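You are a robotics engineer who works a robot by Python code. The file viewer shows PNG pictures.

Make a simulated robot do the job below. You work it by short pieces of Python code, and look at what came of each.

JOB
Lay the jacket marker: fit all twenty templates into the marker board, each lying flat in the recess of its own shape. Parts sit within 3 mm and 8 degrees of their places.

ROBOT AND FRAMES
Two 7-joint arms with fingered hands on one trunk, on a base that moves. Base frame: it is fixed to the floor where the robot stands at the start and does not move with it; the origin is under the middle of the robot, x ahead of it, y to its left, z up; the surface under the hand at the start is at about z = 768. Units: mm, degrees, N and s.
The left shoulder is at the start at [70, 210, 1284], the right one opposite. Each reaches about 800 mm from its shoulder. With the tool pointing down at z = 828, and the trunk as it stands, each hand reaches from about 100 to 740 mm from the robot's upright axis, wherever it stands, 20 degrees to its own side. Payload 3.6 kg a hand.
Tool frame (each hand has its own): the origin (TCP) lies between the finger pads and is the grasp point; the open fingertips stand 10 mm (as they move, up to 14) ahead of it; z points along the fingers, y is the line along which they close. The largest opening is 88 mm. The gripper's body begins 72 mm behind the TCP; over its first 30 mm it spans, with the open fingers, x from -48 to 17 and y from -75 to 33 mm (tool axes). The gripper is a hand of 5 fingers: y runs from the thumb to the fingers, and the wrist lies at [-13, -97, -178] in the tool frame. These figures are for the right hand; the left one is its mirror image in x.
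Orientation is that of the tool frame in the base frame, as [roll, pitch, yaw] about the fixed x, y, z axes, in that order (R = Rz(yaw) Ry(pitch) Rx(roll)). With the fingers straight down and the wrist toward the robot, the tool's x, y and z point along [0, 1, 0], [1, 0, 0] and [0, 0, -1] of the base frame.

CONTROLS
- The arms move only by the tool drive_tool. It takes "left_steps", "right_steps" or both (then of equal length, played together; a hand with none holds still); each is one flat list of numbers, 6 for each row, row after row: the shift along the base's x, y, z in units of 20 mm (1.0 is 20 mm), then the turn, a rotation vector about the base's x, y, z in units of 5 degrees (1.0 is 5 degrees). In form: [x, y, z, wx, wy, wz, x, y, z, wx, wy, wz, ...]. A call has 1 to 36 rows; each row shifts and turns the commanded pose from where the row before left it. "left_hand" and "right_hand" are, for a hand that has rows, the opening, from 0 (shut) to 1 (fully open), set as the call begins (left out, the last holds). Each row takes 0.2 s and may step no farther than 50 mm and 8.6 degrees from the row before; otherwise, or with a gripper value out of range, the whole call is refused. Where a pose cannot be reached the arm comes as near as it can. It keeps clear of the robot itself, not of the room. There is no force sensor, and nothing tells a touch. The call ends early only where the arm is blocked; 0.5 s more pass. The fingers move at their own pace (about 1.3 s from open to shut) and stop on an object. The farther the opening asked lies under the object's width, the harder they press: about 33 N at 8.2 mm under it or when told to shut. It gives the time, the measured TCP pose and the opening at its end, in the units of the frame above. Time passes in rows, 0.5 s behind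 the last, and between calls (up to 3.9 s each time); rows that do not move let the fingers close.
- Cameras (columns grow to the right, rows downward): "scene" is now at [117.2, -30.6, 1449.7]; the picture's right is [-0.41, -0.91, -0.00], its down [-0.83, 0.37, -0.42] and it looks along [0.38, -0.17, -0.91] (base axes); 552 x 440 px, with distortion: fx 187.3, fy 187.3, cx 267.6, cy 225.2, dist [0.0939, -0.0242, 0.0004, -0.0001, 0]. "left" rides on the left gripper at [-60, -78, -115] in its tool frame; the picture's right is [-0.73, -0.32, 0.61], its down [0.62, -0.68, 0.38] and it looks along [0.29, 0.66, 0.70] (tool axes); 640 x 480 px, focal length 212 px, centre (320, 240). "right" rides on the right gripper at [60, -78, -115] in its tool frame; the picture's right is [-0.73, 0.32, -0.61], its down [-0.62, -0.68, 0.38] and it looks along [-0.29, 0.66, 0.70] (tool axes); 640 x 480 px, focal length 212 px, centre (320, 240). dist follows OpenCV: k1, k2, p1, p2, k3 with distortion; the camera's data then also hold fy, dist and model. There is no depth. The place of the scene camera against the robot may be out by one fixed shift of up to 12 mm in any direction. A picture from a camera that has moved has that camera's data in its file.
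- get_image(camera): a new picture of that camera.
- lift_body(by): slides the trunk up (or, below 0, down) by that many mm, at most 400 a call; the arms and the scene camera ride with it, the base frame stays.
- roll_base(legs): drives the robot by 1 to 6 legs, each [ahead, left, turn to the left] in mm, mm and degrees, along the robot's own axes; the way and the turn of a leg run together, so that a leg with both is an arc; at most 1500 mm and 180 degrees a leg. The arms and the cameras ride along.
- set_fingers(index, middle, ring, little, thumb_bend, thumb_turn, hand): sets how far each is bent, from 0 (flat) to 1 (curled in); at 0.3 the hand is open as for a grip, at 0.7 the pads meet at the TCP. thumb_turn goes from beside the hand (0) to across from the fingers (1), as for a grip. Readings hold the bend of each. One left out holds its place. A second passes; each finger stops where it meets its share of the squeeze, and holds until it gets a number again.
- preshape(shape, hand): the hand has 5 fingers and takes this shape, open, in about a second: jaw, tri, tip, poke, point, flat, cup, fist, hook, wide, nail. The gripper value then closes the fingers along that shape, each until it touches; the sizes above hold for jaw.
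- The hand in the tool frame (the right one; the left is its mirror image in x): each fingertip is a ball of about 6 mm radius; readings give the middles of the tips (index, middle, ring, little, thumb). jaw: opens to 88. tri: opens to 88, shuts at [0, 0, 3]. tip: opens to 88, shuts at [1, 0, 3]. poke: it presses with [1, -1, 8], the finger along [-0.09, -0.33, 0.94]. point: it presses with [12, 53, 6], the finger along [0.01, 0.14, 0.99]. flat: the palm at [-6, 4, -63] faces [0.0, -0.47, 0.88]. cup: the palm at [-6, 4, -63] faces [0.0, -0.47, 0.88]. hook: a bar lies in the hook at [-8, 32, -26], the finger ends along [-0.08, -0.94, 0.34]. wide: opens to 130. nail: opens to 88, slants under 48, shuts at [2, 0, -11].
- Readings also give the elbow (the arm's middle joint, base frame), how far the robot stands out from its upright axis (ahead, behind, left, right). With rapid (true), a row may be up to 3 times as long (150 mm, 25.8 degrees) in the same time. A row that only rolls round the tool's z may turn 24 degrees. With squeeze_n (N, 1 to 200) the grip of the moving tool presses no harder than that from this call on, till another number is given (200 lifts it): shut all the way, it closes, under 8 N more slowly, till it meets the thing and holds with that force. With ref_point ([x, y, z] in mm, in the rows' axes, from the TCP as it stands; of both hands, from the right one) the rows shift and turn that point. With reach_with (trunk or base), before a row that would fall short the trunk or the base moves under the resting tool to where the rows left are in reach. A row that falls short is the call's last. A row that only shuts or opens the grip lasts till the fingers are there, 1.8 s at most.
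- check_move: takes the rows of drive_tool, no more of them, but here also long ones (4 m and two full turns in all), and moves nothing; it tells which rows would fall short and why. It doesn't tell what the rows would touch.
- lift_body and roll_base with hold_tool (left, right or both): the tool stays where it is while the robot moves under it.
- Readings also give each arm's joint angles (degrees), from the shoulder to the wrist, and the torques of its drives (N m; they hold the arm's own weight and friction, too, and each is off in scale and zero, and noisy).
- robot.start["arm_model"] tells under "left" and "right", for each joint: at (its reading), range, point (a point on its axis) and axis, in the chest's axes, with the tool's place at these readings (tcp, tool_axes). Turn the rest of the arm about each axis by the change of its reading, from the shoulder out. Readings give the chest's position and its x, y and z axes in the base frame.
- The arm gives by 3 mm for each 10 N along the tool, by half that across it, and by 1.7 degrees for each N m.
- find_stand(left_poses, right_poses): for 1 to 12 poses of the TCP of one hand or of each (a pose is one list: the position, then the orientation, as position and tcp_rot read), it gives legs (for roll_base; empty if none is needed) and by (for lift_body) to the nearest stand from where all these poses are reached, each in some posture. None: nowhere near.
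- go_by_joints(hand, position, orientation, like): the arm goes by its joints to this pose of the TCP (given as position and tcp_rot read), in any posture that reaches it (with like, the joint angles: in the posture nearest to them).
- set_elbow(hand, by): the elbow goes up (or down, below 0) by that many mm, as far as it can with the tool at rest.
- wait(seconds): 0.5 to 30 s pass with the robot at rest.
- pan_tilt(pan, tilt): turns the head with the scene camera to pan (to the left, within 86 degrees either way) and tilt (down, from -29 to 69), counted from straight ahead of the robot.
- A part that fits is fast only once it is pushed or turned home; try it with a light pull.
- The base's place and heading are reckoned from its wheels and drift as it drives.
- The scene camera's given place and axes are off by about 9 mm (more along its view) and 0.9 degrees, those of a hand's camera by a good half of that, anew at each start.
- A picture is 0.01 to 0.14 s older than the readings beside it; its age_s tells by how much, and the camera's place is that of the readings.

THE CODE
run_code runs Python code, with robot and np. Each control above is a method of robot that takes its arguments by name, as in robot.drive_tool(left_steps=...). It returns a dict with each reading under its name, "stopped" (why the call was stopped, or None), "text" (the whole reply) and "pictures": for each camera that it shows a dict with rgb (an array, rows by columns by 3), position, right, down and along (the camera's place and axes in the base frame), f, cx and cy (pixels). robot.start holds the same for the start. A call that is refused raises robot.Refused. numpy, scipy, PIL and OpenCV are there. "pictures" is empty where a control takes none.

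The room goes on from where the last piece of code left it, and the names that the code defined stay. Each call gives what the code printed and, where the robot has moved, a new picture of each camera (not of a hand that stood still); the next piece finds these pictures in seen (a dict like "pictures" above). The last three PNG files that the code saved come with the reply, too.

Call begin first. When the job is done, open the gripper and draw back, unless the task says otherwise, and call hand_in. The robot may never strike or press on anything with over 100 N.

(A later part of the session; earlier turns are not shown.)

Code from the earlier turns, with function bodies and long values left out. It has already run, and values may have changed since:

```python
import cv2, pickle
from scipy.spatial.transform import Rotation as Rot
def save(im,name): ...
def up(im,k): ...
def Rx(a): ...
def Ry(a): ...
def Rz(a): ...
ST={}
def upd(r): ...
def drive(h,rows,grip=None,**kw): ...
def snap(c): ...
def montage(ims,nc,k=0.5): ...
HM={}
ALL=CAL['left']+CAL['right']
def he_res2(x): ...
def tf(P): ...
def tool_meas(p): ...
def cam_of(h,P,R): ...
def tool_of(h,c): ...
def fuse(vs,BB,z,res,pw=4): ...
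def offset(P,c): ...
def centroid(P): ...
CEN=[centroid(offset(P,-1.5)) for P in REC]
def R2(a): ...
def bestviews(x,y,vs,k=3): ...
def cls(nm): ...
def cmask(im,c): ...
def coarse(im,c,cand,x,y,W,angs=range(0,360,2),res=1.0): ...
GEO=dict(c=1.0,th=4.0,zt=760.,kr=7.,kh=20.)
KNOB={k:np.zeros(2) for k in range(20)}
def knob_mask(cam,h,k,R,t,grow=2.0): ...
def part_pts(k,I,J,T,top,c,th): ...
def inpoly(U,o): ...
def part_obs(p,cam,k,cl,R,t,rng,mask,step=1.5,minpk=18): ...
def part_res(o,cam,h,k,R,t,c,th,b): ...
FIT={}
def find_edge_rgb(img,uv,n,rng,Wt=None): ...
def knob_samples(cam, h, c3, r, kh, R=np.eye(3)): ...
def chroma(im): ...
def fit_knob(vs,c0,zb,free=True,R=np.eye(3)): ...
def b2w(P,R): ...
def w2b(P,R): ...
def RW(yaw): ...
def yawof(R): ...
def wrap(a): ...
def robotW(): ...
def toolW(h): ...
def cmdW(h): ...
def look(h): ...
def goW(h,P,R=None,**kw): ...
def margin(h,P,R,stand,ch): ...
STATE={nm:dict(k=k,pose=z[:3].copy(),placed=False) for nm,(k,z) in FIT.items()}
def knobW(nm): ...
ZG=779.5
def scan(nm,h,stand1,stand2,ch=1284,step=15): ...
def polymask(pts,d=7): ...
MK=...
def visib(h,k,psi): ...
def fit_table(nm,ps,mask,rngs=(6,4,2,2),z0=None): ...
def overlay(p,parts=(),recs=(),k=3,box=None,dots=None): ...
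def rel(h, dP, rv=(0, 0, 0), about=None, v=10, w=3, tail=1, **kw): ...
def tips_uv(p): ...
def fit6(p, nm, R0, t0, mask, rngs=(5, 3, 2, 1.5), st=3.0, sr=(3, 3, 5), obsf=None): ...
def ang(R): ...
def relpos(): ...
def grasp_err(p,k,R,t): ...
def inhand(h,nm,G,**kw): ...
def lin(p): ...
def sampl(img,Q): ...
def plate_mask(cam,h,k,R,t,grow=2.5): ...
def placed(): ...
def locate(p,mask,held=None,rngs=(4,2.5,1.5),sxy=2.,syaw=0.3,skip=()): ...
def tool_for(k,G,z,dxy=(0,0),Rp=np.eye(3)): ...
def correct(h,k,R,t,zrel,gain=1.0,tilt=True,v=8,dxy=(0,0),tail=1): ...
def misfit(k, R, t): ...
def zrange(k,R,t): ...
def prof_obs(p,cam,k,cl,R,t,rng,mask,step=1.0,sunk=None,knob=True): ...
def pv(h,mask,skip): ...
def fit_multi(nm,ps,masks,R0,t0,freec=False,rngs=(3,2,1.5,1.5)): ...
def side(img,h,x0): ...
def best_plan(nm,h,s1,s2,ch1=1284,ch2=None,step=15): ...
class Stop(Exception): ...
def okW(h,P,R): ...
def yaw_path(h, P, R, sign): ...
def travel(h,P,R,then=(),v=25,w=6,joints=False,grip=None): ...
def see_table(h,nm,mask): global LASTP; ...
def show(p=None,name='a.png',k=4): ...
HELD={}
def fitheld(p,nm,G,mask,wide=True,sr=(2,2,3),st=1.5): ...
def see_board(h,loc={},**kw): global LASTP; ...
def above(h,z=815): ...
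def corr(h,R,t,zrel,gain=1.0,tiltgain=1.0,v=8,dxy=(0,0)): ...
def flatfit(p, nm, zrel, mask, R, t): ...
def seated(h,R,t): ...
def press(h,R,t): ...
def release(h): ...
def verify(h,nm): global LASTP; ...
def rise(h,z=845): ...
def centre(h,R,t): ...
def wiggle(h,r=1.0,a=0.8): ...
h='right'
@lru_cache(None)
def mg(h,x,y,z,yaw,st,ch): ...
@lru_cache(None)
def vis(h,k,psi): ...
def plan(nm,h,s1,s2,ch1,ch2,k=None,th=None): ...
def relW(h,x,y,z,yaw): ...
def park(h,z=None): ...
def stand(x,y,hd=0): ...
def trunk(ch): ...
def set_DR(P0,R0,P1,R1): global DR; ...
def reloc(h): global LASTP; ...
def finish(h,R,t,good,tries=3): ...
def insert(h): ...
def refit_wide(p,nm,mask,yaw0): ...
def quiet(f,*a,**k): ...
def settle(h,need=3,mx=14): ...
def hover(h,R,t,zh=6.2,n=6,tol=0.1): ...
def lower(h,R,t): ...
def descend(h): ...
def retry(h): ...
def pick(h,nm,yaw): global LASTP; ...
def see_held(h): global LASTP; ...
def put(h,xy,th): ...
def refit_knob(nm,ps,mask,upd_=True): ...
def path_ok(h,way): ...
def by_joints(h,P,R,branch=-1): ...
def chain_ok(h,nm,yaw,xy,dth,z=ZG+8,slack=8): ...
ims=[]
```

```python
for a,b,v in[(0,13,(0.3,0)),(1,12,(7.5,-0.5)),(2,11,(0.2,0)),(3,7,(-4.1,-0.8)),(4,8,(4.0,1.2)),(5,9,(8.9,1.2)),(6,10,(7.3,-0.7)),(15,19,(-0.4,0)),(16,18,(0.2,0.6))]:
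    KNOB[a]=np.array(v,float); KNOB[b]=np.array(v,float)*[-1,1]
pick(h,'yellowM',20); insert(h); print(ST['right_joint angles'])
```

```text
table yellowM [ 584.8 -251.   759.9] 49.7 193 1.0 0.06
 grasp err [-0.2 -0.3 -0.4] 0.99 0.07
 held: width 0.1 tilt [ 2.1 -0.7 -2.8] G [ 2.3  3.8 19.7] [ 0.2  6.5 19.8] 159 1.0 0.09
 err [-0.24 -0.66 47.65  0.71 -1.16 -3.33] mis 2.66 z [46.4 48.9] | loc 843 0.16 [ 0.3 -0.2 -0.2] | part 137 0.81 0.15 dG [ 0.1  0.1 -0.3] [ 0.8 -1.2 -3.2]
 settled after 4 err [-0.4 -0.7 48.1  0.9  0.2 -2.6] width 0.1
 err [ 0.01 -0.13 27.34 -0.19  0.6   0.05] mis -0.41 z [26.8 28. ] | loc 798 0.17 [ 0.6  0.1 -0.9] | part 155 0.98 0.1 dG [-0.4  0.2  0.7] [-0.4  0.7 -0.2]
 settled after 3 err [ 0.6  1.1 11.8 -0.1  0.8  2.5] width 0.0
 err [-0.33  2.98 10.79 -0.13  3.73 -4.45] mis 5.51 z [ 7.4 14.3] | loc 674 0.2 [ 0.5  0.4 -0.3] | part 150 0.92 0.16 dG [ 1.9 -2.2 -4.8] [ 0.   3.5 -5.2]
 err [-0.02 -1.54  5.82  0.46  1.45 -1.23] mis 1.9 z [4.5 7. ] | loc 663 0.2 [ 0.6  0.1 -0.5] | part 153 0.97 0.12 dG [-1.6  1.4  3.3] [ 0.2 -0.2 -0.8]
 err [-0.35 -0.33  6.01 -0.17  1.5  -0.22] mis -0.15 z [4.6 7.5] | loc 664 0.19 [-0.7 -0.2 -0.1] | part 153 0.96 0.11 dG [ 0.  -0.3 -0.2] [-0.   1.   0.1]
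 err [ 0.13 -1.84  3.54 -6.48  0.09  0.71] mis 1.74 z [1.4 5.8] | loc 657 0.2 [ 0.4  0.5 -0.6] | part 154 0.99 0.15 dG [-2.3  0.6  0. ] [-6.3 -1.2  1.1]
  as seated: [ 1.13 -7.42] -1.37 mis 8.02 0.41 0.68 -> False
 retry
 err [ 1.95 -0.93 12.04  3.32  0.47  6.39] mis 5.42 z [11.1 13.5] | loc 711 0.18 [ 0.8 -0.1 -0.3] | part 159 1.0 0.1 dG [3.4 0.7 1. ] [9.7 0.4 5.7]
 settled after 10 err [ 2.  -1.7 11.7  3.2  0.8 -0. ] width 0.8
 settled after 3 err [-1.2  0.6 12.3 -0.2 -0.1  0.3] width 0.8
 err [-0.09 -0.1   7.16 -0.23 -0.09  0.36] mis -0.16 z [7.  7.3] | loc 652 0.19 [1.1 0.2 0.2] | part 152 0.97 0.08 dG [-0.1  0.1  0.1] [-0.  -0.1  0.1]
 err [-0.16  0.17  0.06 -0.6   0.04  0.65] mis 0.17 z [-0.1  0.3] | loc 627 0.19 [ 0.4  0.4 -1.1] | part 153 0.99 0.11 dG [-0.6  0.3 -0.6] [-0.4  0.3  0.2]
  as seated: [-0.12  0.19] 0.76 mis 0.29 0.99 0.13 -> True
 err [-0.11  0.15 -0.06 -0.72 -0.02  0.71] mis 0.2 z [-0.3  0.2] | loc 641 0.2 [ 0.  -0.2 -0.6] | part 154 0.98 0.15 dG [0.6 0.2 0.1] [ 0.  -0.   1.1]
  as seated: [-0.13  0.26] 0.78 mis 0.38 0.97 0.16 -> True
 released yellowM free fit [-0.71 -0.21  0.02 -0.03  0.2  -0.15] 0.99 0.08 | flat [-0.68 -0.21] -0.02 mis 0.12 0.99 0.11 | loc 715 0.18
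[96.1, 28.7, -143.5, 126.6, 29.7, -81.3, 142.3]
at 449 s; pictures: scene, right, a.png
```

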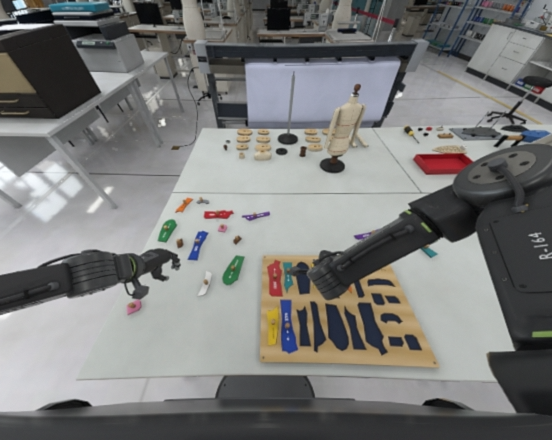

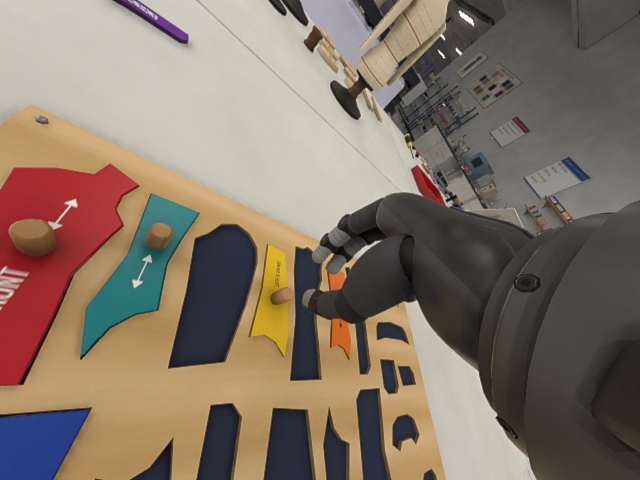

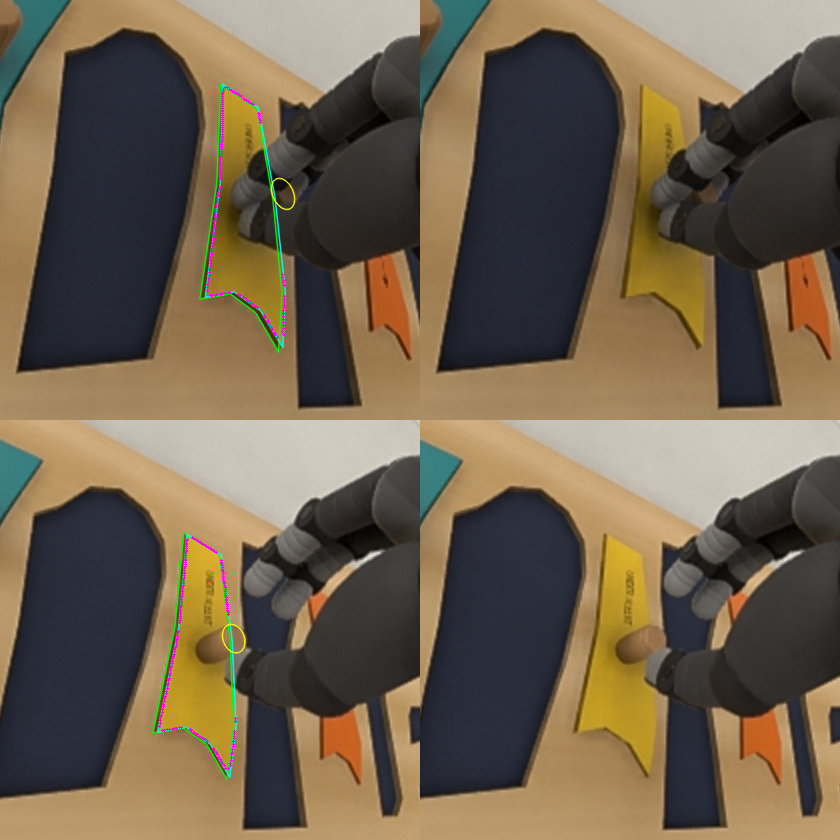

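```python
rise(h,880); travel(h,[480,-380,880],RW(20))
def ft(h): return [ST[h+'_fingertips'][j] for j in(0,1,4)],ST[h+'_bend'],ST[h+'_gripper_width'],ST[h+'_shape']
print(ft(h))
for b in(0.60,0.66):
    upd(robot.set_fingers(index=b,middle=b,hand=h)); print(b,ft(h))
upd(robot.set_fingers(thumb_bend=0.66,hand=h)); print(ft(h)); im=snap(h)['rgb']
drive(h,[[0]*6],grip=0.36); print(ft(h))
save(up(im[170:380,260:470],3),'a.png')
```

```text
([[9.0, 17.5, 2.9], [-8.5, 16.9, 3.3], [-0.1, -17.5, 1.9]], [0.59, 0.6, 0.95, 0.97, 0.59, 1.0], 22.7, 'tri')
0.6 ([[5.0, 16.4, 3.5], [-9.0, 17.2, 3.7], [-0.1, -16.7, 1.3]], [0.59, 0.6, 0.95, 0.97, 0.59, 1.0], 20.4, 'fingers')
0.66 ([[5.3, 10.3, 3.5], [-9.1, 10.9, 3.4], [-0.1, -16.7, 1.3]], [0.66, 0.66, 0.95, 0.97, 0.6, 1.0], 13.2, 'fingers')
([[5.3, 10.3, 3.5], [-9.1, 10.9, 3.4], [1.4, -11.2, 1.7]], [0.66, 0.66, 0.95, 0.97, 0.64, 1.0], 7.5, 'fingers')
([[7.0, 21.9, 3.7], [-7.5, 21.6, 2.8], [-0.5, -22.2, 2.0]], [0.55, 0.56, 0.95, 0.97, 0.55, 1.0], 31.2, 'tri')
at 456 s; pictures: scene, right, a.png
```

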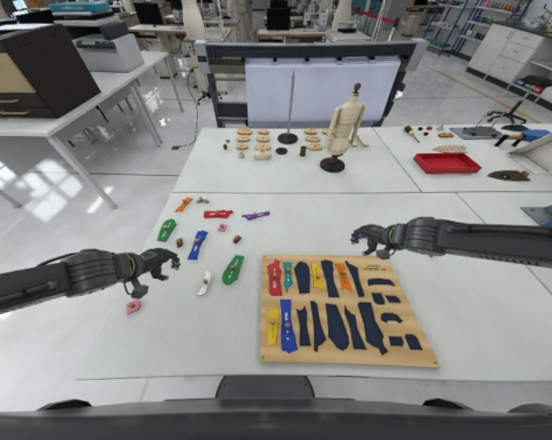

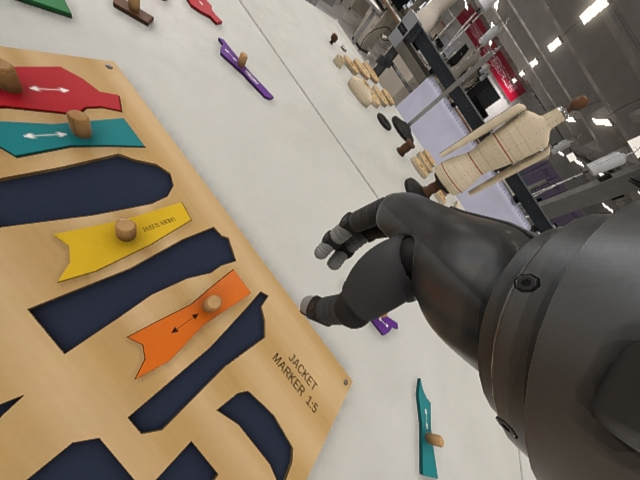

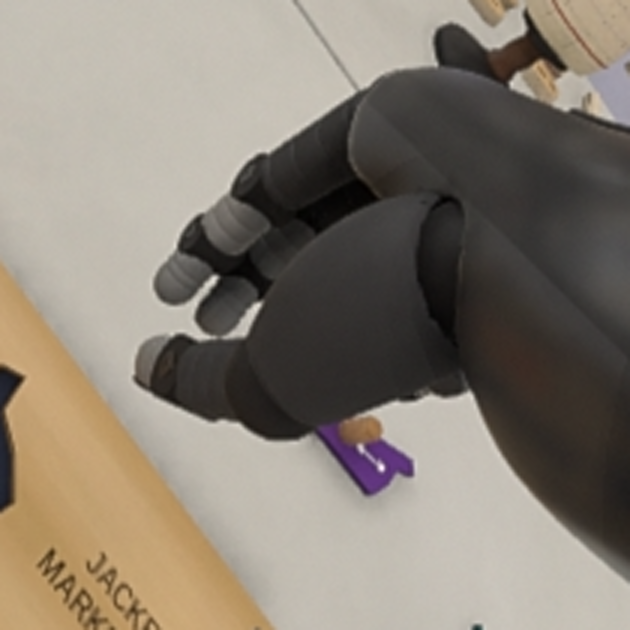

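```python
stand(0,-220); travel(h,[420,-400,900],RW(45)); reloc(h)
print(best_plan('purpleR','right',robotW(),robotW(),1214)[:3], chain_ok(h,'purpleR',35,CEN[6],76))
VC={'right':np.array([-2.,0.,0]),'left':np.array([2.,0.,0])}
MODE='v'
def grasp_err(p,k,R,t):
    Pm,Rm=p['tool0']; return t+R@np.r_[KNOB[k],ZG-GEO['zt']]-Rm@(VC[p['cam']] if MODE=='v' else [0,1.,0])-Pm
def approach(h,nm,yaw):
    S=STATE[nm];k=S['k']; mk=MK[h,'open']
    travel(h,np.r_[knobW(nm),835],RW(yaw),then=[(np.r_[knobW(nm),ZG-2],RW(yaw))],grip=0.36)
    p,R,t,inf=see_table(h,nm,mk); d=grasp_err(p,k,R,t)
    rv=np.degrees(Rot.from_matrix(RW(yaw)@p['tool0'][1].T).as_rotvec()); rel(h,d+[0,0,18],rv,v=15)
    p,R,t,inf=quiet(see_table,h,nm,mk); d=grasp_err(p,k,R,t)
    if np.abs(d[:2]).max()>4: rel(h,[d[0],d[1],0]); d[:2]=0
    rel(h,d+[0,0,1],v=6)
    for i in range(4):
        p,R,t,inf=quiet(see_table,h,nm,mk); d=grasp_err(p,k,R,t)
        if np.abs(d[:2]).max()<0.9 and abs(d[2])<1.5 or i==3: break
        rel(h,d*0.75,v=5)
    print(' grasp err',d.round(1),inf['fr'],inf['e'])
    if np.abs(d).max()>2.5: raise Stop('not centred')
    Pm,Rm=p['tool0']; return (Rm.T@R,Rm.T@(t-Pm))
G=approach(h,'purpleR',35); HELD[h]=('purpleR',G); print(G[1])
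upd(robot.set_fingers(index=0.665,middle=0.665,thumb_bend=0.63,hand=h)); print(ft(h)); R,t,inf=see_held(h); print(ang(R).round(1),HELD[h][1][1].round(1))
upd(robot.set_fingers(thumb_bend=0.72,hand=h)); print(ft(h)); R,t,inf=see_held(h); print(ang(R).round(1),HELD[h][1][1].round(1))
rel(h,[0,0,12],v=4,tail=2)
for i in range(10):
    upd(robot.wait(seconds=0.7)); R,t,inf=see_held(h); print(ST['time'],ft(h)[:3],ang(R).round(2),HELD[h][1][1].round(2))
show()
```

```text
stand [  -5.9 -220.4    0.7]
reloc 1319 1.0 0.16
drift fix [1.  0.7 0.4] -0.03 DR [ 0.23  0.92 -0.  ]
[(np.float64(47.2), 105, 29, 29, 33, 0.74), (np.float64(43.6), 90, 14, 37, 40, 0.62), (np.float64(42.0), 75, -1, 42, 47, 0.57)] (True, 'every row is in reach')
 table purpleR [ 623.2 -508.2  760.5] -75.8 199 1.0 0.09
 grasp err [-0.4 -0.3 -0.4] 0.99 0.08
[ 4.62468047  2.78708249 19.65219068]
([[4.7, 13.0, 3.9], [-9.5, 11.8, 4.3], [0.4, -14.8, 3.8]], [0.63, 0.64, 0.95, 0.97, 0.63, 1.0], 12.4, 'fingers')
[ -0.1  -0.3 -75.9] [ 4.5  2.4 19.5]
([[4.6, 12.1, 3.5], [-8.4, 12.4, 4.1], [-0.2, -5.7, 1.4]], [0.64, 0.64, 0.95, 0.97, 0.71, 1.0], 3.6, 'fingers')
[  0.   -0.5 -77.8] [ 4.1  8.6 19.5]
471.9 ([[3.8, 12.0, 2.2], [-8.4, 12.4, 4.1], [-0.2, -5.7, 1.4]], [0.64, 0.64, 0.95, 0.97, 0.71, 1.0], 4.1) [ -3.35  -0.52 -76.25] [ 4.35  8.08 19.59]
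472.6 ([[3.8, 12.0, 2.2], [-8.4, 12.4, 4.1], [-0.2, -5.7, 1.4]], [0.64, 0.64, 0.95, 0.97, 0.71, 1.0], 4.1) [ -3.42  -0.53 -76.24] [ 4.35  8.1  19.58]
473.3 ([[3.8, 12.0, 2.2], [-8.4, 12.4, 4.1], [-0.2, -5.7, 1.4]], [0.64, 0.64, 0.95, 0.97, 0.71, 1.0], 4.1) [ -3.35  -0.51 -76.24] [ 4.35  8.09 19.59]
474.0 ([[3.8, 12.0, 2.2], [-8.4, 12.4, 4.1], [-0.2, -5.7, 1.4]], [0.64, 0.64, 0.95, 0.97, 0.71, 1.0], 4.1) [ -3.37  -0.55 -76.27] [ 4.35  8.11 19.61]
474.7 ([[3.8, 12.0, 2.2], [-8.4, 12.4, 4.1], [-0.2, -5.7, 1.4]], [0.64, 0.64, 0.95, 0.97, 0.71, 1.0], 4.1) [ -3.36  -0.53 -76.26] [ 4.36  8.09 19.59]
475.4 ([[3.8, 12.0, 2.2], [-8.4, 12.4, 4.1], [-0.2, -5.7, 1.4]], [0.64, 0.64, 0.95, 0.97, 0.71, 1.0], 4.1) [ -3.36  -0.52 -76.24] [ 4.35  8.1  19.6 ]
476.1 ([[3.8, 12.0, 2.2], [-8.4, 12.4, 4.1], [-0.2, -5.7, 1.4]], [0.64, 0.64, 0.95, 0.97, 0.71, 1.0], 4.1) [ -3.39  -0.53 -76.25] [ 4.36  8.09 19.59]
476.8 ([[3.8, 12.0, 2.2], [-8.4, 12.4, 4.1], [-0.2, -5.7, 1.4]], [0.64, 0.64, 0.95, 0.97, 0.71, 1.0], 4.1) [ -3.38  -0.52 -76.24] [ 4.35  8.09 19.59]
477.5 ([[3.8, 12.0, 2.2], [-8.4, 12.4, 4.1], [-0.2, -5.7, 1.4]], [0.64, 0.64, 0.95, 0.97, 0.71, 1.0], 4.1) [ -3.37  -0.55 -76.27] [ 4.36  8.11 19.6 ]
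478.2 ([[3.8, 12.0, 2.2], [-8.4, 12.4, 4.1], [-0.2, -5.7, 1.4]], [0.64, 0.64, 0.95, 0.97, 0.71, 1.0], 4.1) [ -3.46  -0.45 -76.16] [ 4.33  8.05 19.55]
at 478 s; pictures: scene, right, left, a.png
```

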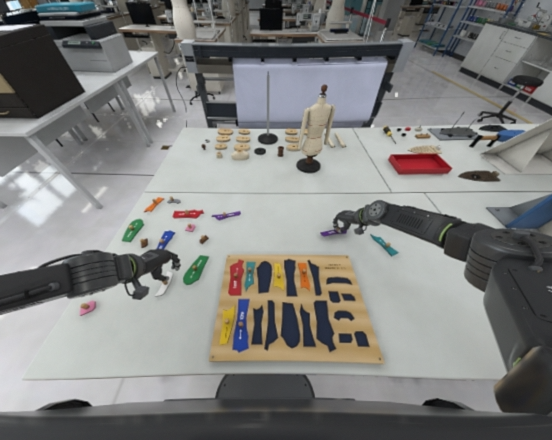

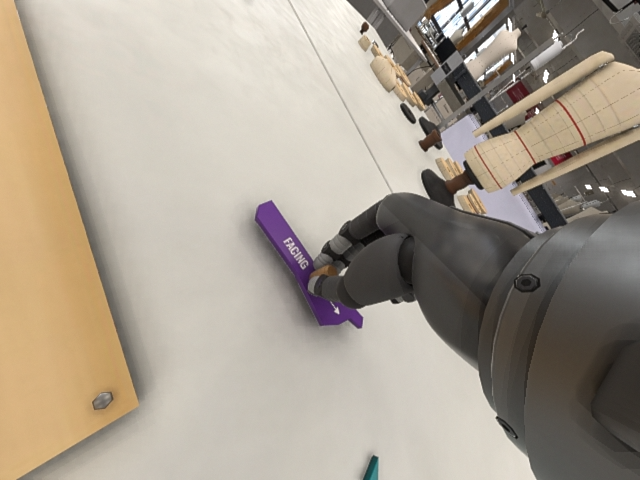

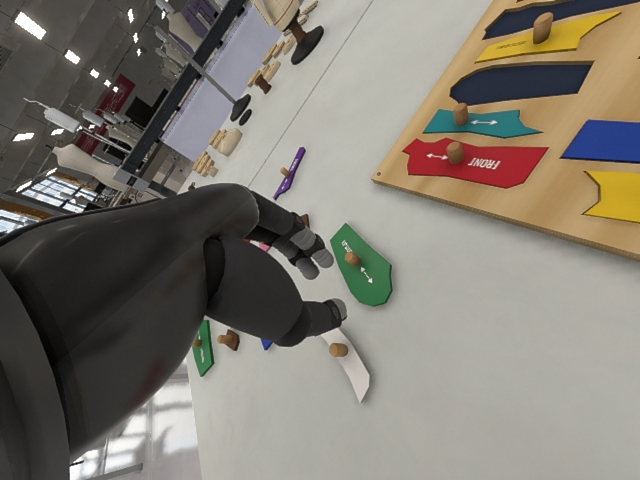

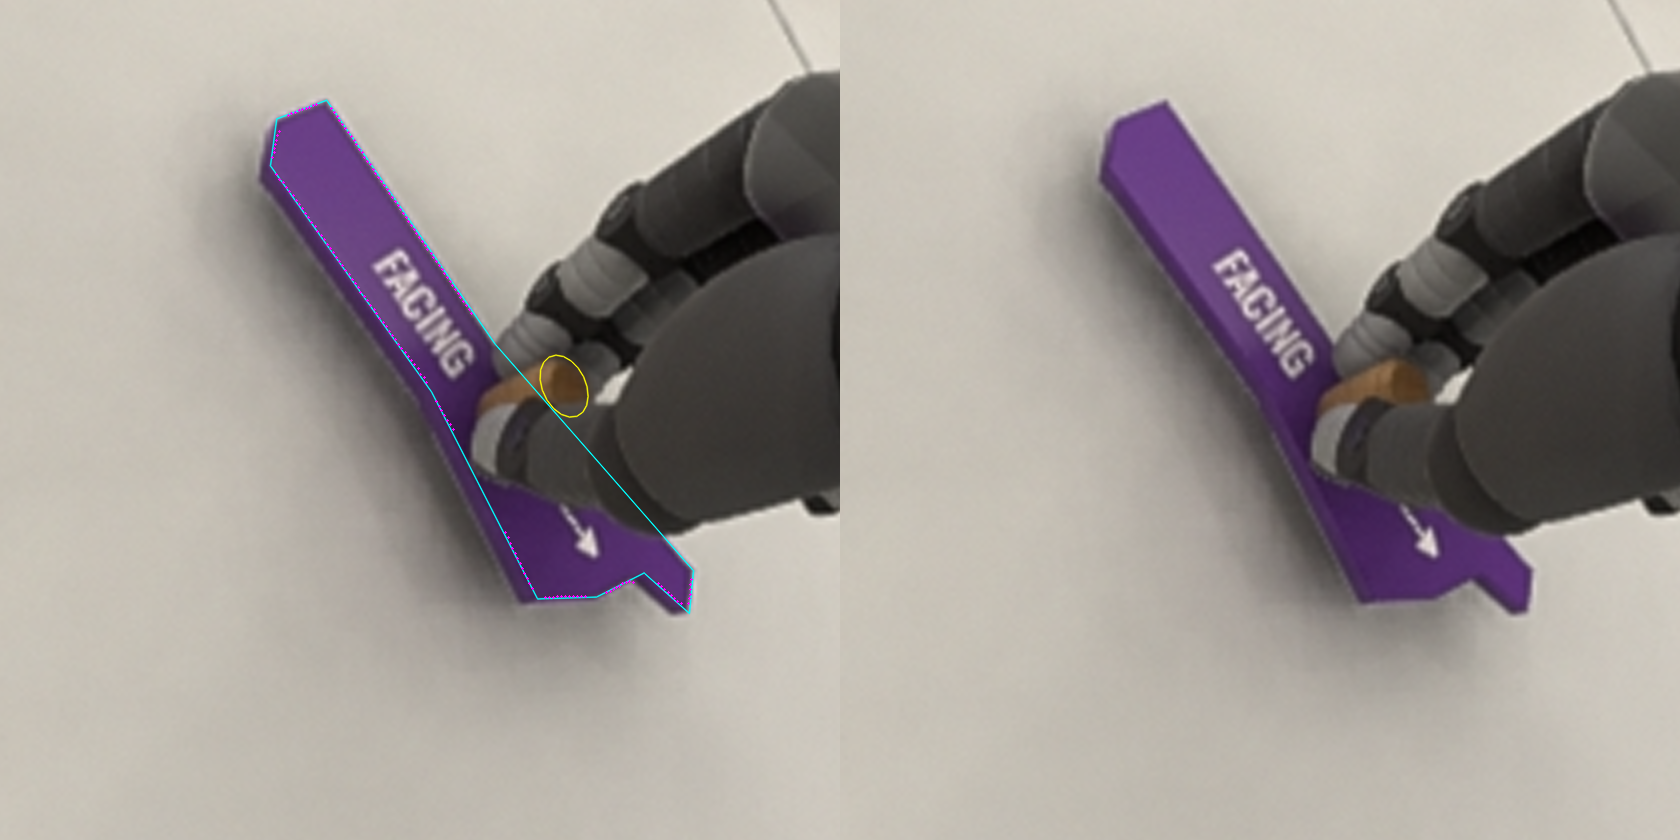

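```python
upd(robot.set_fingers(thumb_bend=0.75,hand=h))
for i in range(6):
    R,t,inf=see_held(h); print(ST['time'],ft(h)[:3],ang(R).round(2),HELD[h][1][1].round(2)); upd(robot.wait(seconds=0.7))
rel(h,[0,0,45],v=15,tail=2); R,t,inf=see_held(h); print(ang(R).round(2),HELD[h][1][1].round(2))
R,t,good=descend(h); show(k=3)
```

```text
479.1 ([[7.1, 13.3, 4.4], [-8.8, 16.2, 4.7], [-0.3, -0.9, 0.2]], [0.63, 0.59, 0.95, 0.97, 0.74, 1.0], 2.0) [-19.84  -0.22 -67.45] [ 4.87  7.71 20.55]
479.8 ([[7.1, 13.3, 4.4], [-8.8, 16.2, 4.7], [-1.5, -0.8, -1.8]], [0.63, 0.59, 0.95, 0.97, 0.74, 1.0], 1.9) [-23.16   0.48 -65.1 ] [ 4.56  7.12 20.12]
480.5 ([[7.1, 13.3, 4.4], [-8.7, 15.3, 5.8], [-1.5, -0.8, -1.8]], [0.63, 0.59, 0.95, 0.97, 0.74, 1.0], 1.9) [-23.13   0.44 -65.11] [ 4.58  7.14 20.13]
481.2 ([[7.1, 13.3, 4.4], [-8.7, 15.3, 5.8], [-1.5, -0.8, -1.8]], [0.63, 0.59, 0.95, 0.97, 0.74, 1.0], 1.9) [-23.08   0.36 -65.14] [ 4.6   7.15 20.12]
481.9 ([[7.1, 13.3, 4.4], [-8.7, 15.3, 5.8], [-1.5, -0.8, -1.8]], [0.63, 0.59, 0.95, 0.97, 0.74, 1.0], 1.9) [-23.11   0.33 -65.17] [ 4.6   7.16 20.14]
482.6 ([[7.1, 13.3, 4.4], [-8.7, 15.3, 5.8], [-1.5, -0.8, -1.8]], [0.63, 0.59, 0.95, 0.97, 0.74, 1.0], 1.9) [-23.14   0.31 -65.2 ] [ 4.6   7.13 20.12]
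[ -9.37   0.74 -69.89] [ 4.99 10.96 21.51]
 err [ -0.27 -11.06  49.72 -15.99  22.94   1.38] mis 11.31 z [20.1 76.8] | loc 777 0.12 [ 0.2 -1.1  0.2] | part 53 0.28 0.49 dG [ 1.6 -8.7 -5.7] [-16.1  23.1   1.4]
Traceback (most recent call last):
  File "code66", line 6, in <module>
    R,t,good=descend(h); show(k=3)
             ~~~~~~~^^^
  File "code55", line 25, in descend
    R,t,err=above(h); R,t,err=settle(h); return lower(h,R,t)
            ~~~~~^^^
  File "code43", line 94, in above
    return see_board(h,loc=dict(rngs=(8,5,3,2,1.5),sxy=4,syaw=0.5))
  File "code43", line 89, in see_board
    if inf['fr']<0.55 or li['n']<40 or li['e']>0.4: raise Stop('poor fit over board')
                                                    ^^^^^^^^^^^^^^^^^^^^^^^^^^^^^^^^^
Stop: poor fit over board
at 489 s; pictures: scene, right
```

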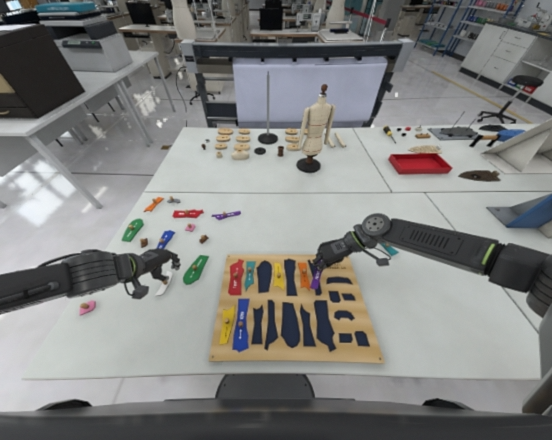

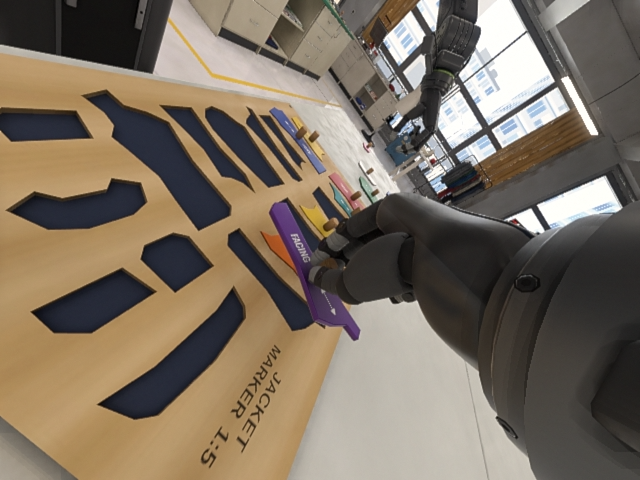

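```python
P,R_=cmdW(h); travel(h,[610,-490,P[2]+5],Rz(np.radians(-60))@R_,v=12,w=3)
p=look(h); nm='purpleR';k=6; Pm,Rm=p['tool0']; G0=HELD[h][1]; best=None
for ax in(-35,-20,-5,10,25):
  for ay in(-35,-20,-5,10,25):
    R0=Rm@Rx(np.radians(ax))@Ry(np.radians(ay))@G0[0]; t0=Pm+Rm@[-2,7,3]-R0@np.r_[KNOB[k],16]
    R,t,inf=fit6(p,nm,R0,t0,MK[h,'shut'],obsf=prof_obs,rngs=(12,9,6,4,3,2,1.5),st=3,sr=(10,10,10))
    if best is None or inf['fr']*inf['n']>best[2]['fr']*best[2]['n']: best=(R,t,inf)
R,t,inf=best; p['fit']=(k,R,t,inf); LASTP=p; print(t.round(1),ang(R).round(1),inf['n'],inf['fr'],inf['e'],ft(h),ang(Rm).round(1)); show()
```

```text
[ 620.1 -479.2  819.7] [ -3.5  -4.9 -83.1] 171 0.95 0.08 ([[6.0, 11.6, 3.1], [-8.8, 15.8, 5.0], [3.8, -0.6, 0.0]], [0.64, 0.6, 0.95, 0.97, 0.74, 1.0], 0.0, 'fingers') [170.8   3.3 134.3]
at 493 s; pictures: scene, right, a.png
```

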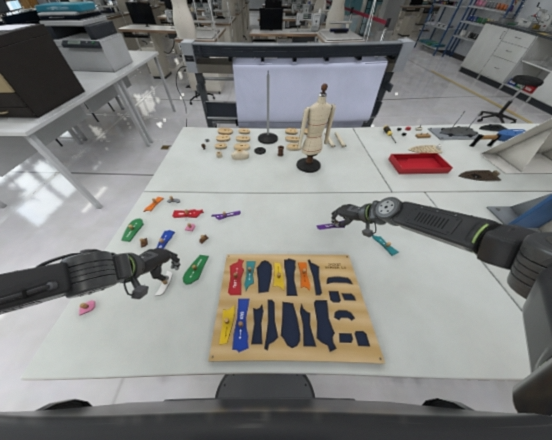

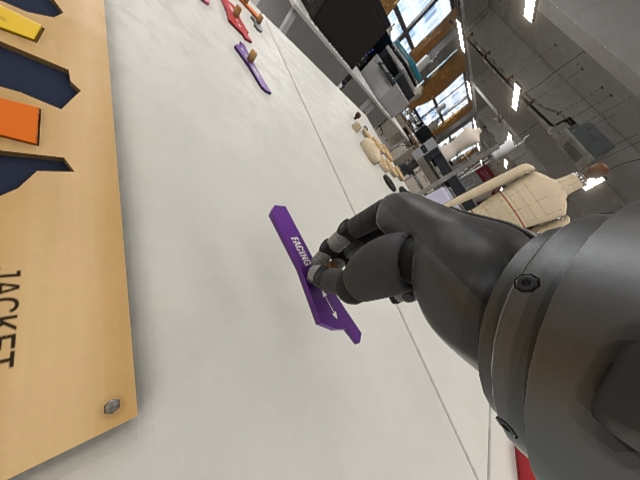

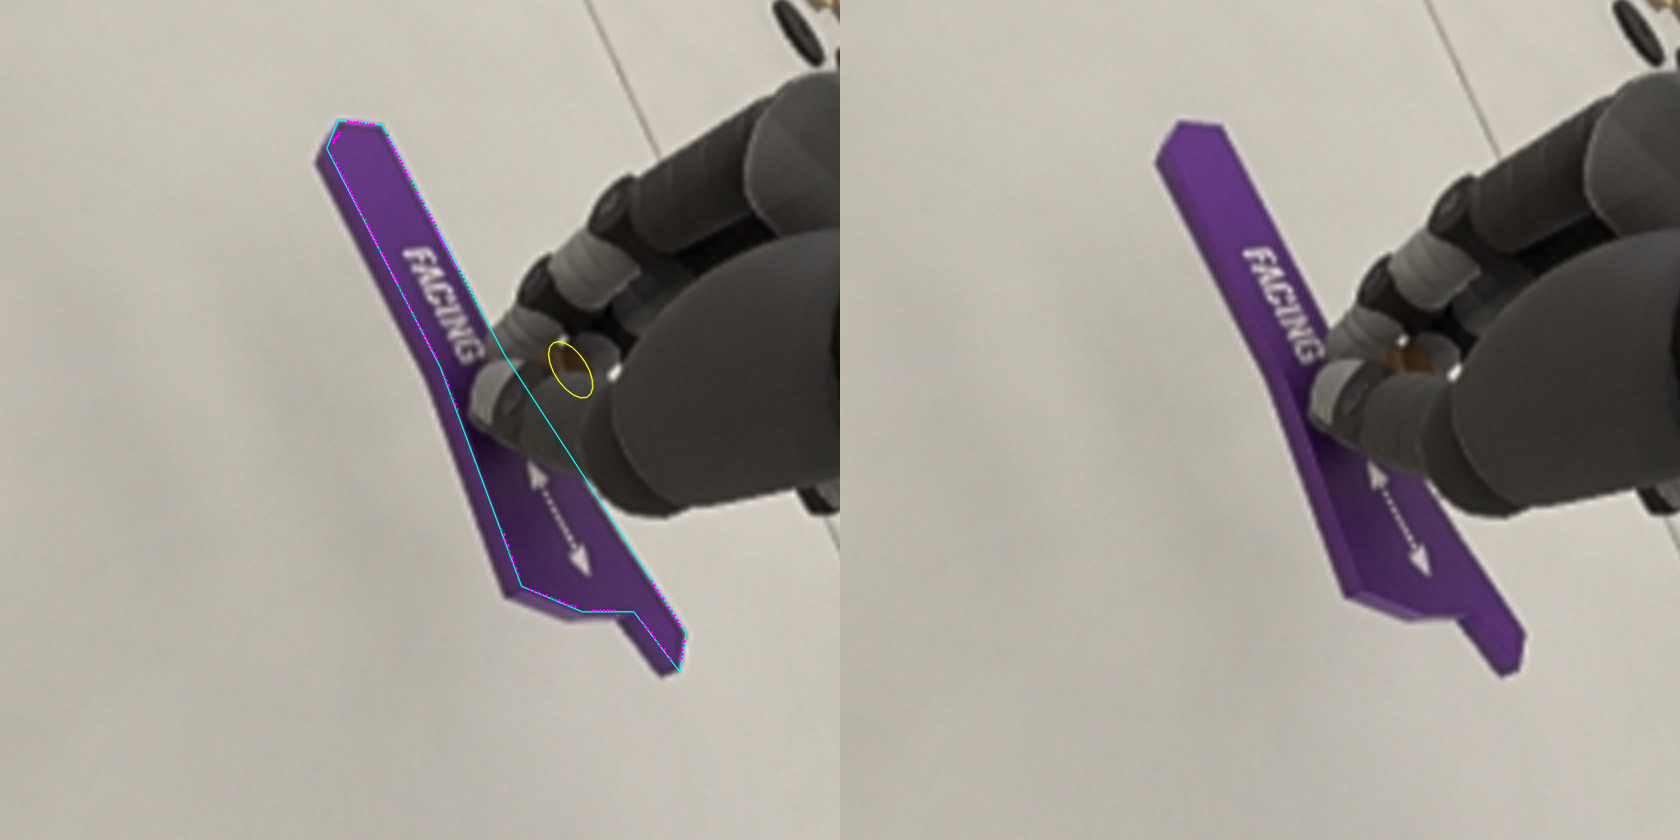

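```python
HELD[h]=(nm,(Rm.T@R,Rm.T@(t-Pm)))
rel(h,[0,0,GEO['zt']+12-t[2]],v=10); R,t,inf=see_held(h); print(t.round(1),ang(R).round(1))
rel(h,[0,0,GEO['zt']+0.3-t[2]],v=2.5); R,t,inf=see_held(h); print(t.round(1),ang(R).round(1))
drive(h,[[0]*6],grip=0.42); rel(h,[0,0,10],v=5,tail=0); rel(h,[0,0,35],v=12,tail=2); del HELD[h]
STATE[nm]['pose']=np.r_[t[:2],ang(R)[2]]; see_table(h,nm,MK[h,'open']); rise(h)
def close_v(h,f=0.67,tb=0.69):
    upd(robot.set_fingers(index=f,middle=f,hand=h)); a=ft(h)
    upd(robot.set_fingers(thumb_bend=tb,hand=h)); b=ft(h); gap=(b[0][0][1]+b[0][1][1])/2-b[0][2][1]; print(' fingers',a[0][:2],'->',b[0],'gap',round(gap,1)); return gap
G=approach(h,nm,28); HELD[h]=(nm,G); close_v(h)
R,t,inf=see_held(h); print(G[1].round(1),ang(R).round(1),HELD[h][1][1].round(1))
rel(h,[0,0,12],v=4,tail=2)
for i in range(5):
    upd(robot.wait(seconds=0.7)); R,t,inf=see_held(h); print(ST['time'],ft(h)[:3],ang(R).round(2),HELD[h][1][1].round(2))
show(k=3)
```

```text
[ 618.  -479.6  771.2] [ -4.9  -5.3 -83.8]
[ 618.  -479.4  761.5] [ -2.8  -1.3 -84.2]
 table purpleR [ 618.7 -480.   760.1] -82.9 211 0.99 0.08
 table purpleR [ 618.4 -478.7  760.2] -83.0 204 1.0 0.1
 grasp err [ 0.5  0.1 -1.4] 0.99 0.07
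 fingers [[5.3, 10.9, 3.8], [-10.3, 10.1, 3.4]] -> [[4.1, 12.5, 3.6], [-9.1, 11.2, 4.1], [0.9, -8.5, 2.5]] gap 20.4
[ 4.4  3.7 20.7] [ -1.3  -0.8 -85.3] [ 4.5  7.3 20.6]
509.2 ([[5.9, 8.6, 3.2], [-10.6, 10.9, 4.7], [-1.7, -9.4, 2.4]], [0.67, 0.65, 0.95, 0.97, 0.7, 1.0], 4.2) [ -3.82   1.48 -73.63] [ 4.34  4.7  20.13]
509.9 ([[5.9, 8.6, 3.2], [-10.6, 10.9, 4.7], [-1.7, -9.4, 2.4]], [0.67, 0.65, 0.95, 0.97, 0.7, 1.0], 4.2) [ -3.84   1.48 -73.63] [ 4.34  4.69 20.12]
510.6 ([[5.9, 8.6, 3.2], [-10.6, 10.9, 4.7], [-1.7, -9.4, 2.4]], [0.67, 0.65, 0.95, 0.97, 0.7, 1.0], 4.2) [ -3.9    1.44 -73.68] [ 4.34  4.7  20.14]
511.3 ([[5.9, 8.6, 3.2], [-10.6, 10.9, 4.7], [-1.7, -9.4, 2.4]], [0.67, 0.65, 0.95, 0.97, 0.7, 1.0], 4.2) [ -3.87   1.48 -73.66] [ 4.34  4.68 20.12]
512.0 ([[5.9, 8.6, 3.2], [-10.6, 10.9, 4.7], [-1.7, -9.4, 2.4]], [0.67, 0.65, 0.95, 0.97, 0.7, 1.0], 4.2) [ -3.87   1.42 -73.7 ] [ 4.35  4.71 20.14]
at 512 s; pictures: scene, right, a.png
```

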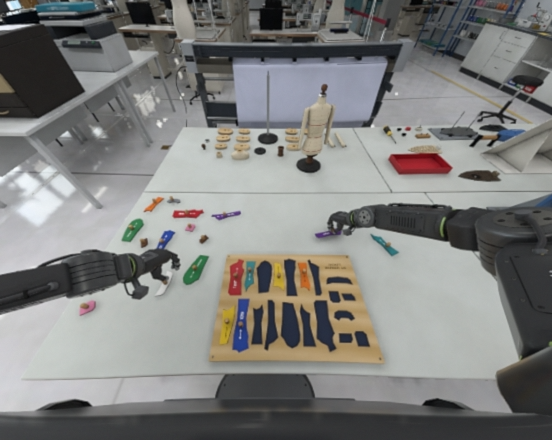

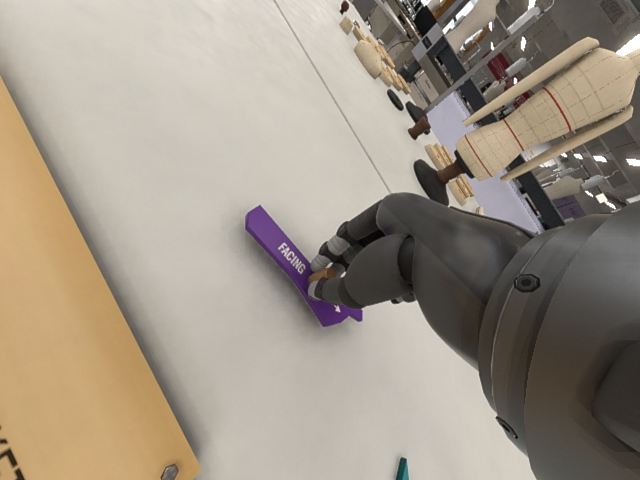

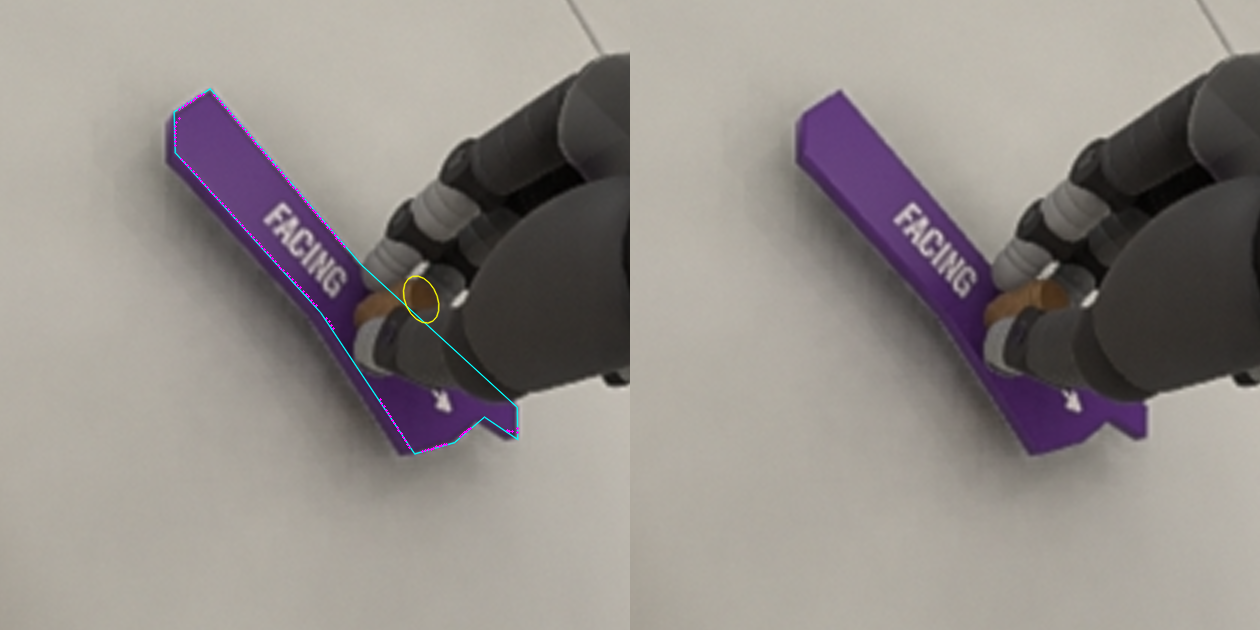

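```python
rel(h,[0,0,45],v=15,tail=2); R,t,inf=see_held(h); print(ang(R).round(2),HELD[h][1][1].round(2))
insert(h)
```

```text
[ -2.93   1.24 -74.05] [ 4.42  4.92 20.52]
 err [ 0.43 -1.44 46.57  0.02 -0.25 -0.21] mis 1.17 z [46.3 46.9] | loc 895 0.1 [ 0.2 -1.  -0. ] | part 160 0.96 0.09 dG [0.1 0.1 0.2] [-0.1 -0.4 -0.2]
 settled after 3 err [ 0.5 -1.4 46.6  0.1 -0.2 -0.1] width 4.2
 err [-0.53  0.45 28.17  1.11  0.12  0.09] mis 0.05 z [27.7 28.5] | loc 856 0.11 [-0.3 -0.7  0.3] | part 159 0.92 0.11 dG [-0.1 -0.1  0.1] [1.  0.3 0.2]
 settled after 2 err [ 1.5 -0.4 11.  -1.   0.1  0.3] width 4.2
 err [ 0.2   0.24  7.   -0.36 -0.14  0.08] mis -0.28 z [6.8 7.2] | loc 764 0.12 [ 0.6  0.6 -0.1] | part 152 0.93 0.08 dG [0.1 0.2 0.1] [ 0.2 -0.3 -0.2]
 err [ 0.09  1.19 -0.99 -0.23 -0.71 -0.38] mis 1.05 z [-1.9 -0.2] | loc 764 0.13 [-0.3  0.7 -0.1] | part 156 0.97 0.08 dG [-0.2  0.7  0.2] [ 0.1 -0.5 -0.5]
  as seated: [0.21 0.42] 0.23 mis 0.06 0.94 0.25 -> True
 released purpleR free fit [ 0.24  0.64 -1.12 -0.99 -0.6  -0.2 ] 1.0 0.06 | flat [0.46 0.1 ] 0.29 mis -0.03 0.98 0.32 | loc 831 0.11
at 529 s; pictures: scene, right, a.png
```

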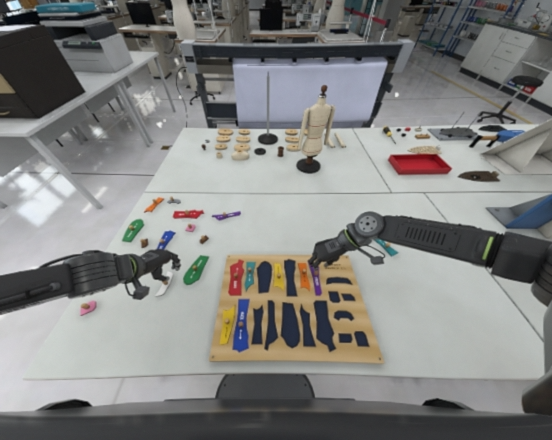

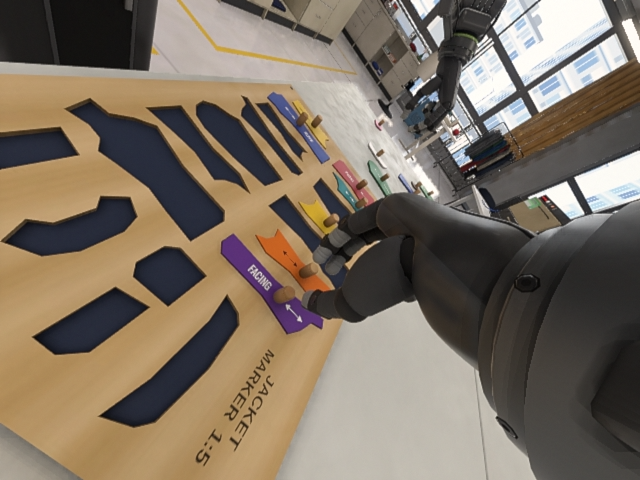

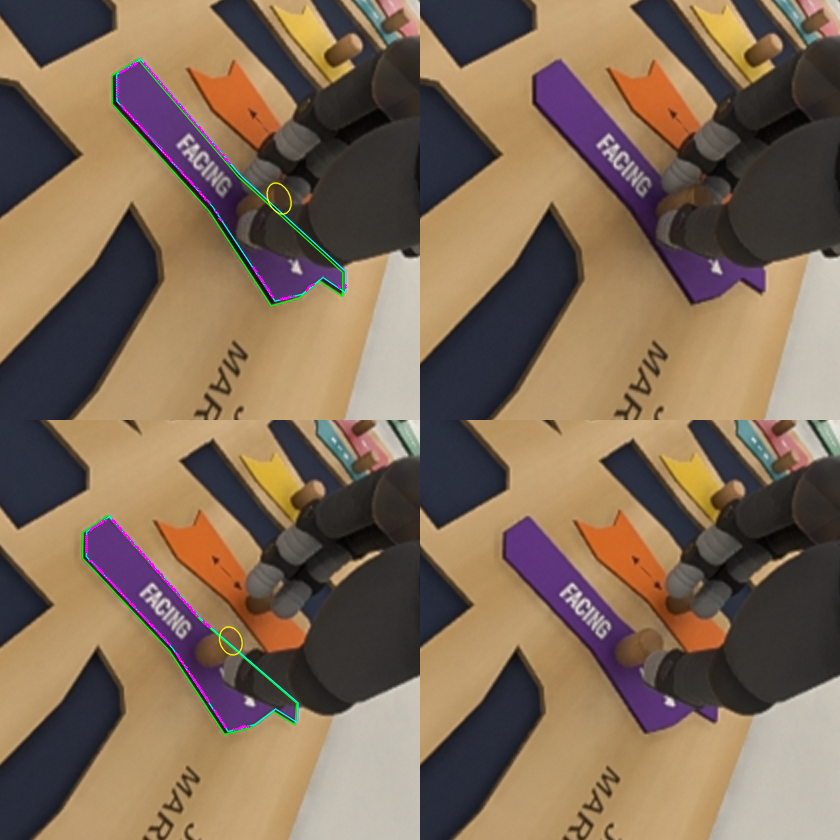

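```python
GEO['c']=0.62
def pick(h,nm,yaw):
    global LASTP
    S=STATE[nm];k=S['k']; G=approach(h,nm,yaw); HELD[h]=(nm,G)
    close_v(h); upd(robot.wait(seconds=1.5))
    rel(h,[0,0,9],v=3,tail=3); R,t,inf=see_held(h); G2=HELD[h][1]
    print(' held: tilt',ang(R@Rz(-np.radians(S['pose'][2]))).round(1),'G',G[1].round(1),G2[1].round(1),inf['n'],inf['fr'],inf['e'],ft(h)[0])
    if abs(G2[1][2]-G[1][2])>3.5 or np.abs(ang(R)[:2]).max()>9: show(); raise Stop('bad grip')
    rel(h,[0,0,48],v=15,tail=2); R,t,inf=see_held(h)
    if abs(HELD[h][1][1][2]-G[1][2])>4: show(); raise Stop('slipping')
park('right'); h='left'; rb=robotW()
print(best_plan('blueL',h,rb,rb,1214)[:5])
for yaw in(0,-15,-30): print(yaw,chain_ok(h,'blueL',yaw,CEN[4],3.5))
for nm in('greenN','pinkN','greenF'): print(nm,best_plan(nm,h,rb,rb,1214)[:3])
```

```text
[(np.float64(41.6), -30, -34, 25, 26, 0.55), (np.float64(39.3), -15, -19, 36, 19, 0.69), (np.float64(35.6), 0, -4, 44, 14, 0.73), (np.float64(31.5), 15, 11, 48, 9, 0.75), (np.float64(26.8), 30, 26, 42, 3, 0.79)]
0 (True, 'every row is in reach')
-15 (True, 'every row is in reach')
-30 (True, 'every row is in reach')
greenN [(np.float64(38.0), -150, 13, 23, 16, 0.72), (np.float64(36.8), -135, 28, 14, 24, 0.76), (np.float64(31.8), -120, 43, 9, 31, 0.76)]
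pinkN [(np.float64(30.0), -90, 29, 33, 17, 0.45), (np.float64(28.8), -75, 44, 30, 18, 0.37), (np.float64(28.4), -60, 59, 32, 17, 0.37)]
greenF []
at 534 s; pictures: scene, right
```

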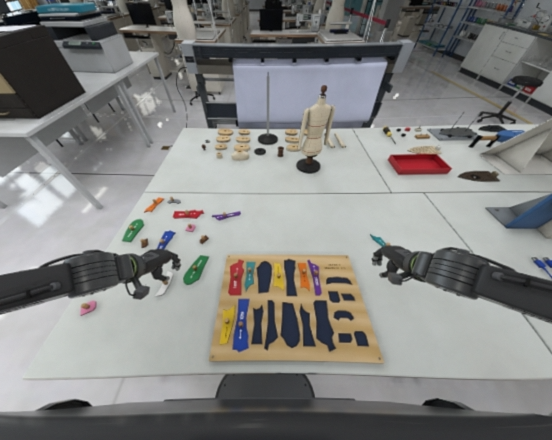

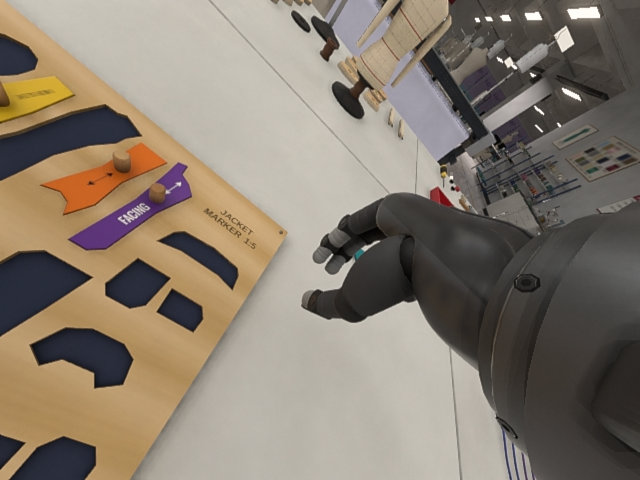

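```python
pick(h,'blueL',-12); insert(h); print(ST['left_joint angles'])
```

```text
table blueL [562.1 199.1 760.6] -3.6 262 1.0 0.09
 grasp err [-0.3 -0.6 -0.2] 1.0 0.11
 fingers [[-5.1, 9.6, 4.0], [8.9, 9.6, 2.4]] -> [[-6.1, 10.7, 3.9], [9.3, 10.3, 4.7], [-0.7, -7.8, 1.9]] gap 18.3
 held: tilt [-4.8  0.1 -7.5] G [-0.5 -4.  19.5] [ 1.  -2.7 19.7] 220 0.97 0.17 [[-5.1, 9.7, 2.8], [8.6, 9.0, 3.5], [1.2, -9.6, 2.7]]
 err [-2.48 -0.88 46.    0.3   0.41 -0.22] mis 1.94 z [45.4 46.6] | loc 589 0.22 [-0.1  0.1  0.4] | part 136 0.61 0.08 dG [-0.2 -0.1  0.3] [0.3 0.3 0. ]
 settled after 3 err [-2.5 -0.9 46.   0.3  0.4 -0.2] width 5.2
 err [ 0.29  1.25 28.39 -0.41 -0.43  0.02] mis 0.66 z [27.7 29. ] | loc 542 0.21 [-0.8 -0.3 -0.3] | part 128 0.57 0.07 dG [ 0.2 -0.1  0.3] [-0.3 -0.4 -0.3]
 settled after 3 err [ 0.1 -4.5 18.2 44.7  3.5  1. ] width 5.2
 err [ 0.18  0.76  1.97 -8.08 -0.29  0.09] mis 0.07 z [-0.9  5.8] | loc 397 0.17 [ 0.5 -0.5  0.2] | part 188 0.87 0.11 dG [4.5 2.4 3.3] [-25.9  -1.3   2. ]
 err [ 0.    0.78  0.55 -4.85 -0.01  0.02] mis 0.12 z [-1.2  2.7] | loc 395 0.18 [-0.1 -0.2  0.1] | part 211 0.97 0.13 dG [ 0.1 -2.1  0.8] [ 3.3  0.5 -0. ]
  as seated: [0.01 1.1 ] 0.1 mis 0.59 0.92 0.17 -> False
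 not seated: slide [-0.   -0.78  0.  ]
 err [ 0.33  0.81 -0.6  -1.24 -0.08  0.08] mis 0.28 z [-1.1  0. ] | loc 387 0.18 [ 0.4 -0.1 -0.2] | part 216 1.0 0.13 dG [0.5 0.9 0.2] [ 3.5 -0.2  0.1]
  as seated: [0.31 0.89] 0.12 mis 0.41 1.0 0.22 -> True
 err [ 0.43  0.74 -0.68 -1.34 -0.23  0.11] mis 0.27 z [-1.4  0.1] | loc 386 0.18 [ 0.2 -0.1 -0.2] | part 217 1.0 0.14 dG [-0.   0.1 -0.3] [-0.1 -0.  -0. ]
  as seated: [0.39 0.82] 0.16 mis 0.38 1.0 0.27 -> True
 released blueL free fit [ 0.56 -0.27 -2.84  6.58 -3.06  0.42] 0.48 0.21 | flat [ 0.24 -0.23] -0.49 mis 0.09 0.55 0.45 | loc 483 0.16
Traceback (most recent call last):
  File "code71", line 1, in <module>
    pick(h,'blueL',-12); insert(h); print(ST['left_joint angles'])
                         ~~~~~~^^^
  File "code52", line 18, in insert
    def insert(h): finish(h,*descend(h))
                   ~~~~~~^^^^^^^^^^^^^^^
  File "code52", line 16, in finish
    if not g: raise Stop('verify failed')
              ^^^^^^^^^^^^^^^^^^^^^^^^^^^
Stop: verify failed
at 570 s; pictures: scene, left, a.png
```

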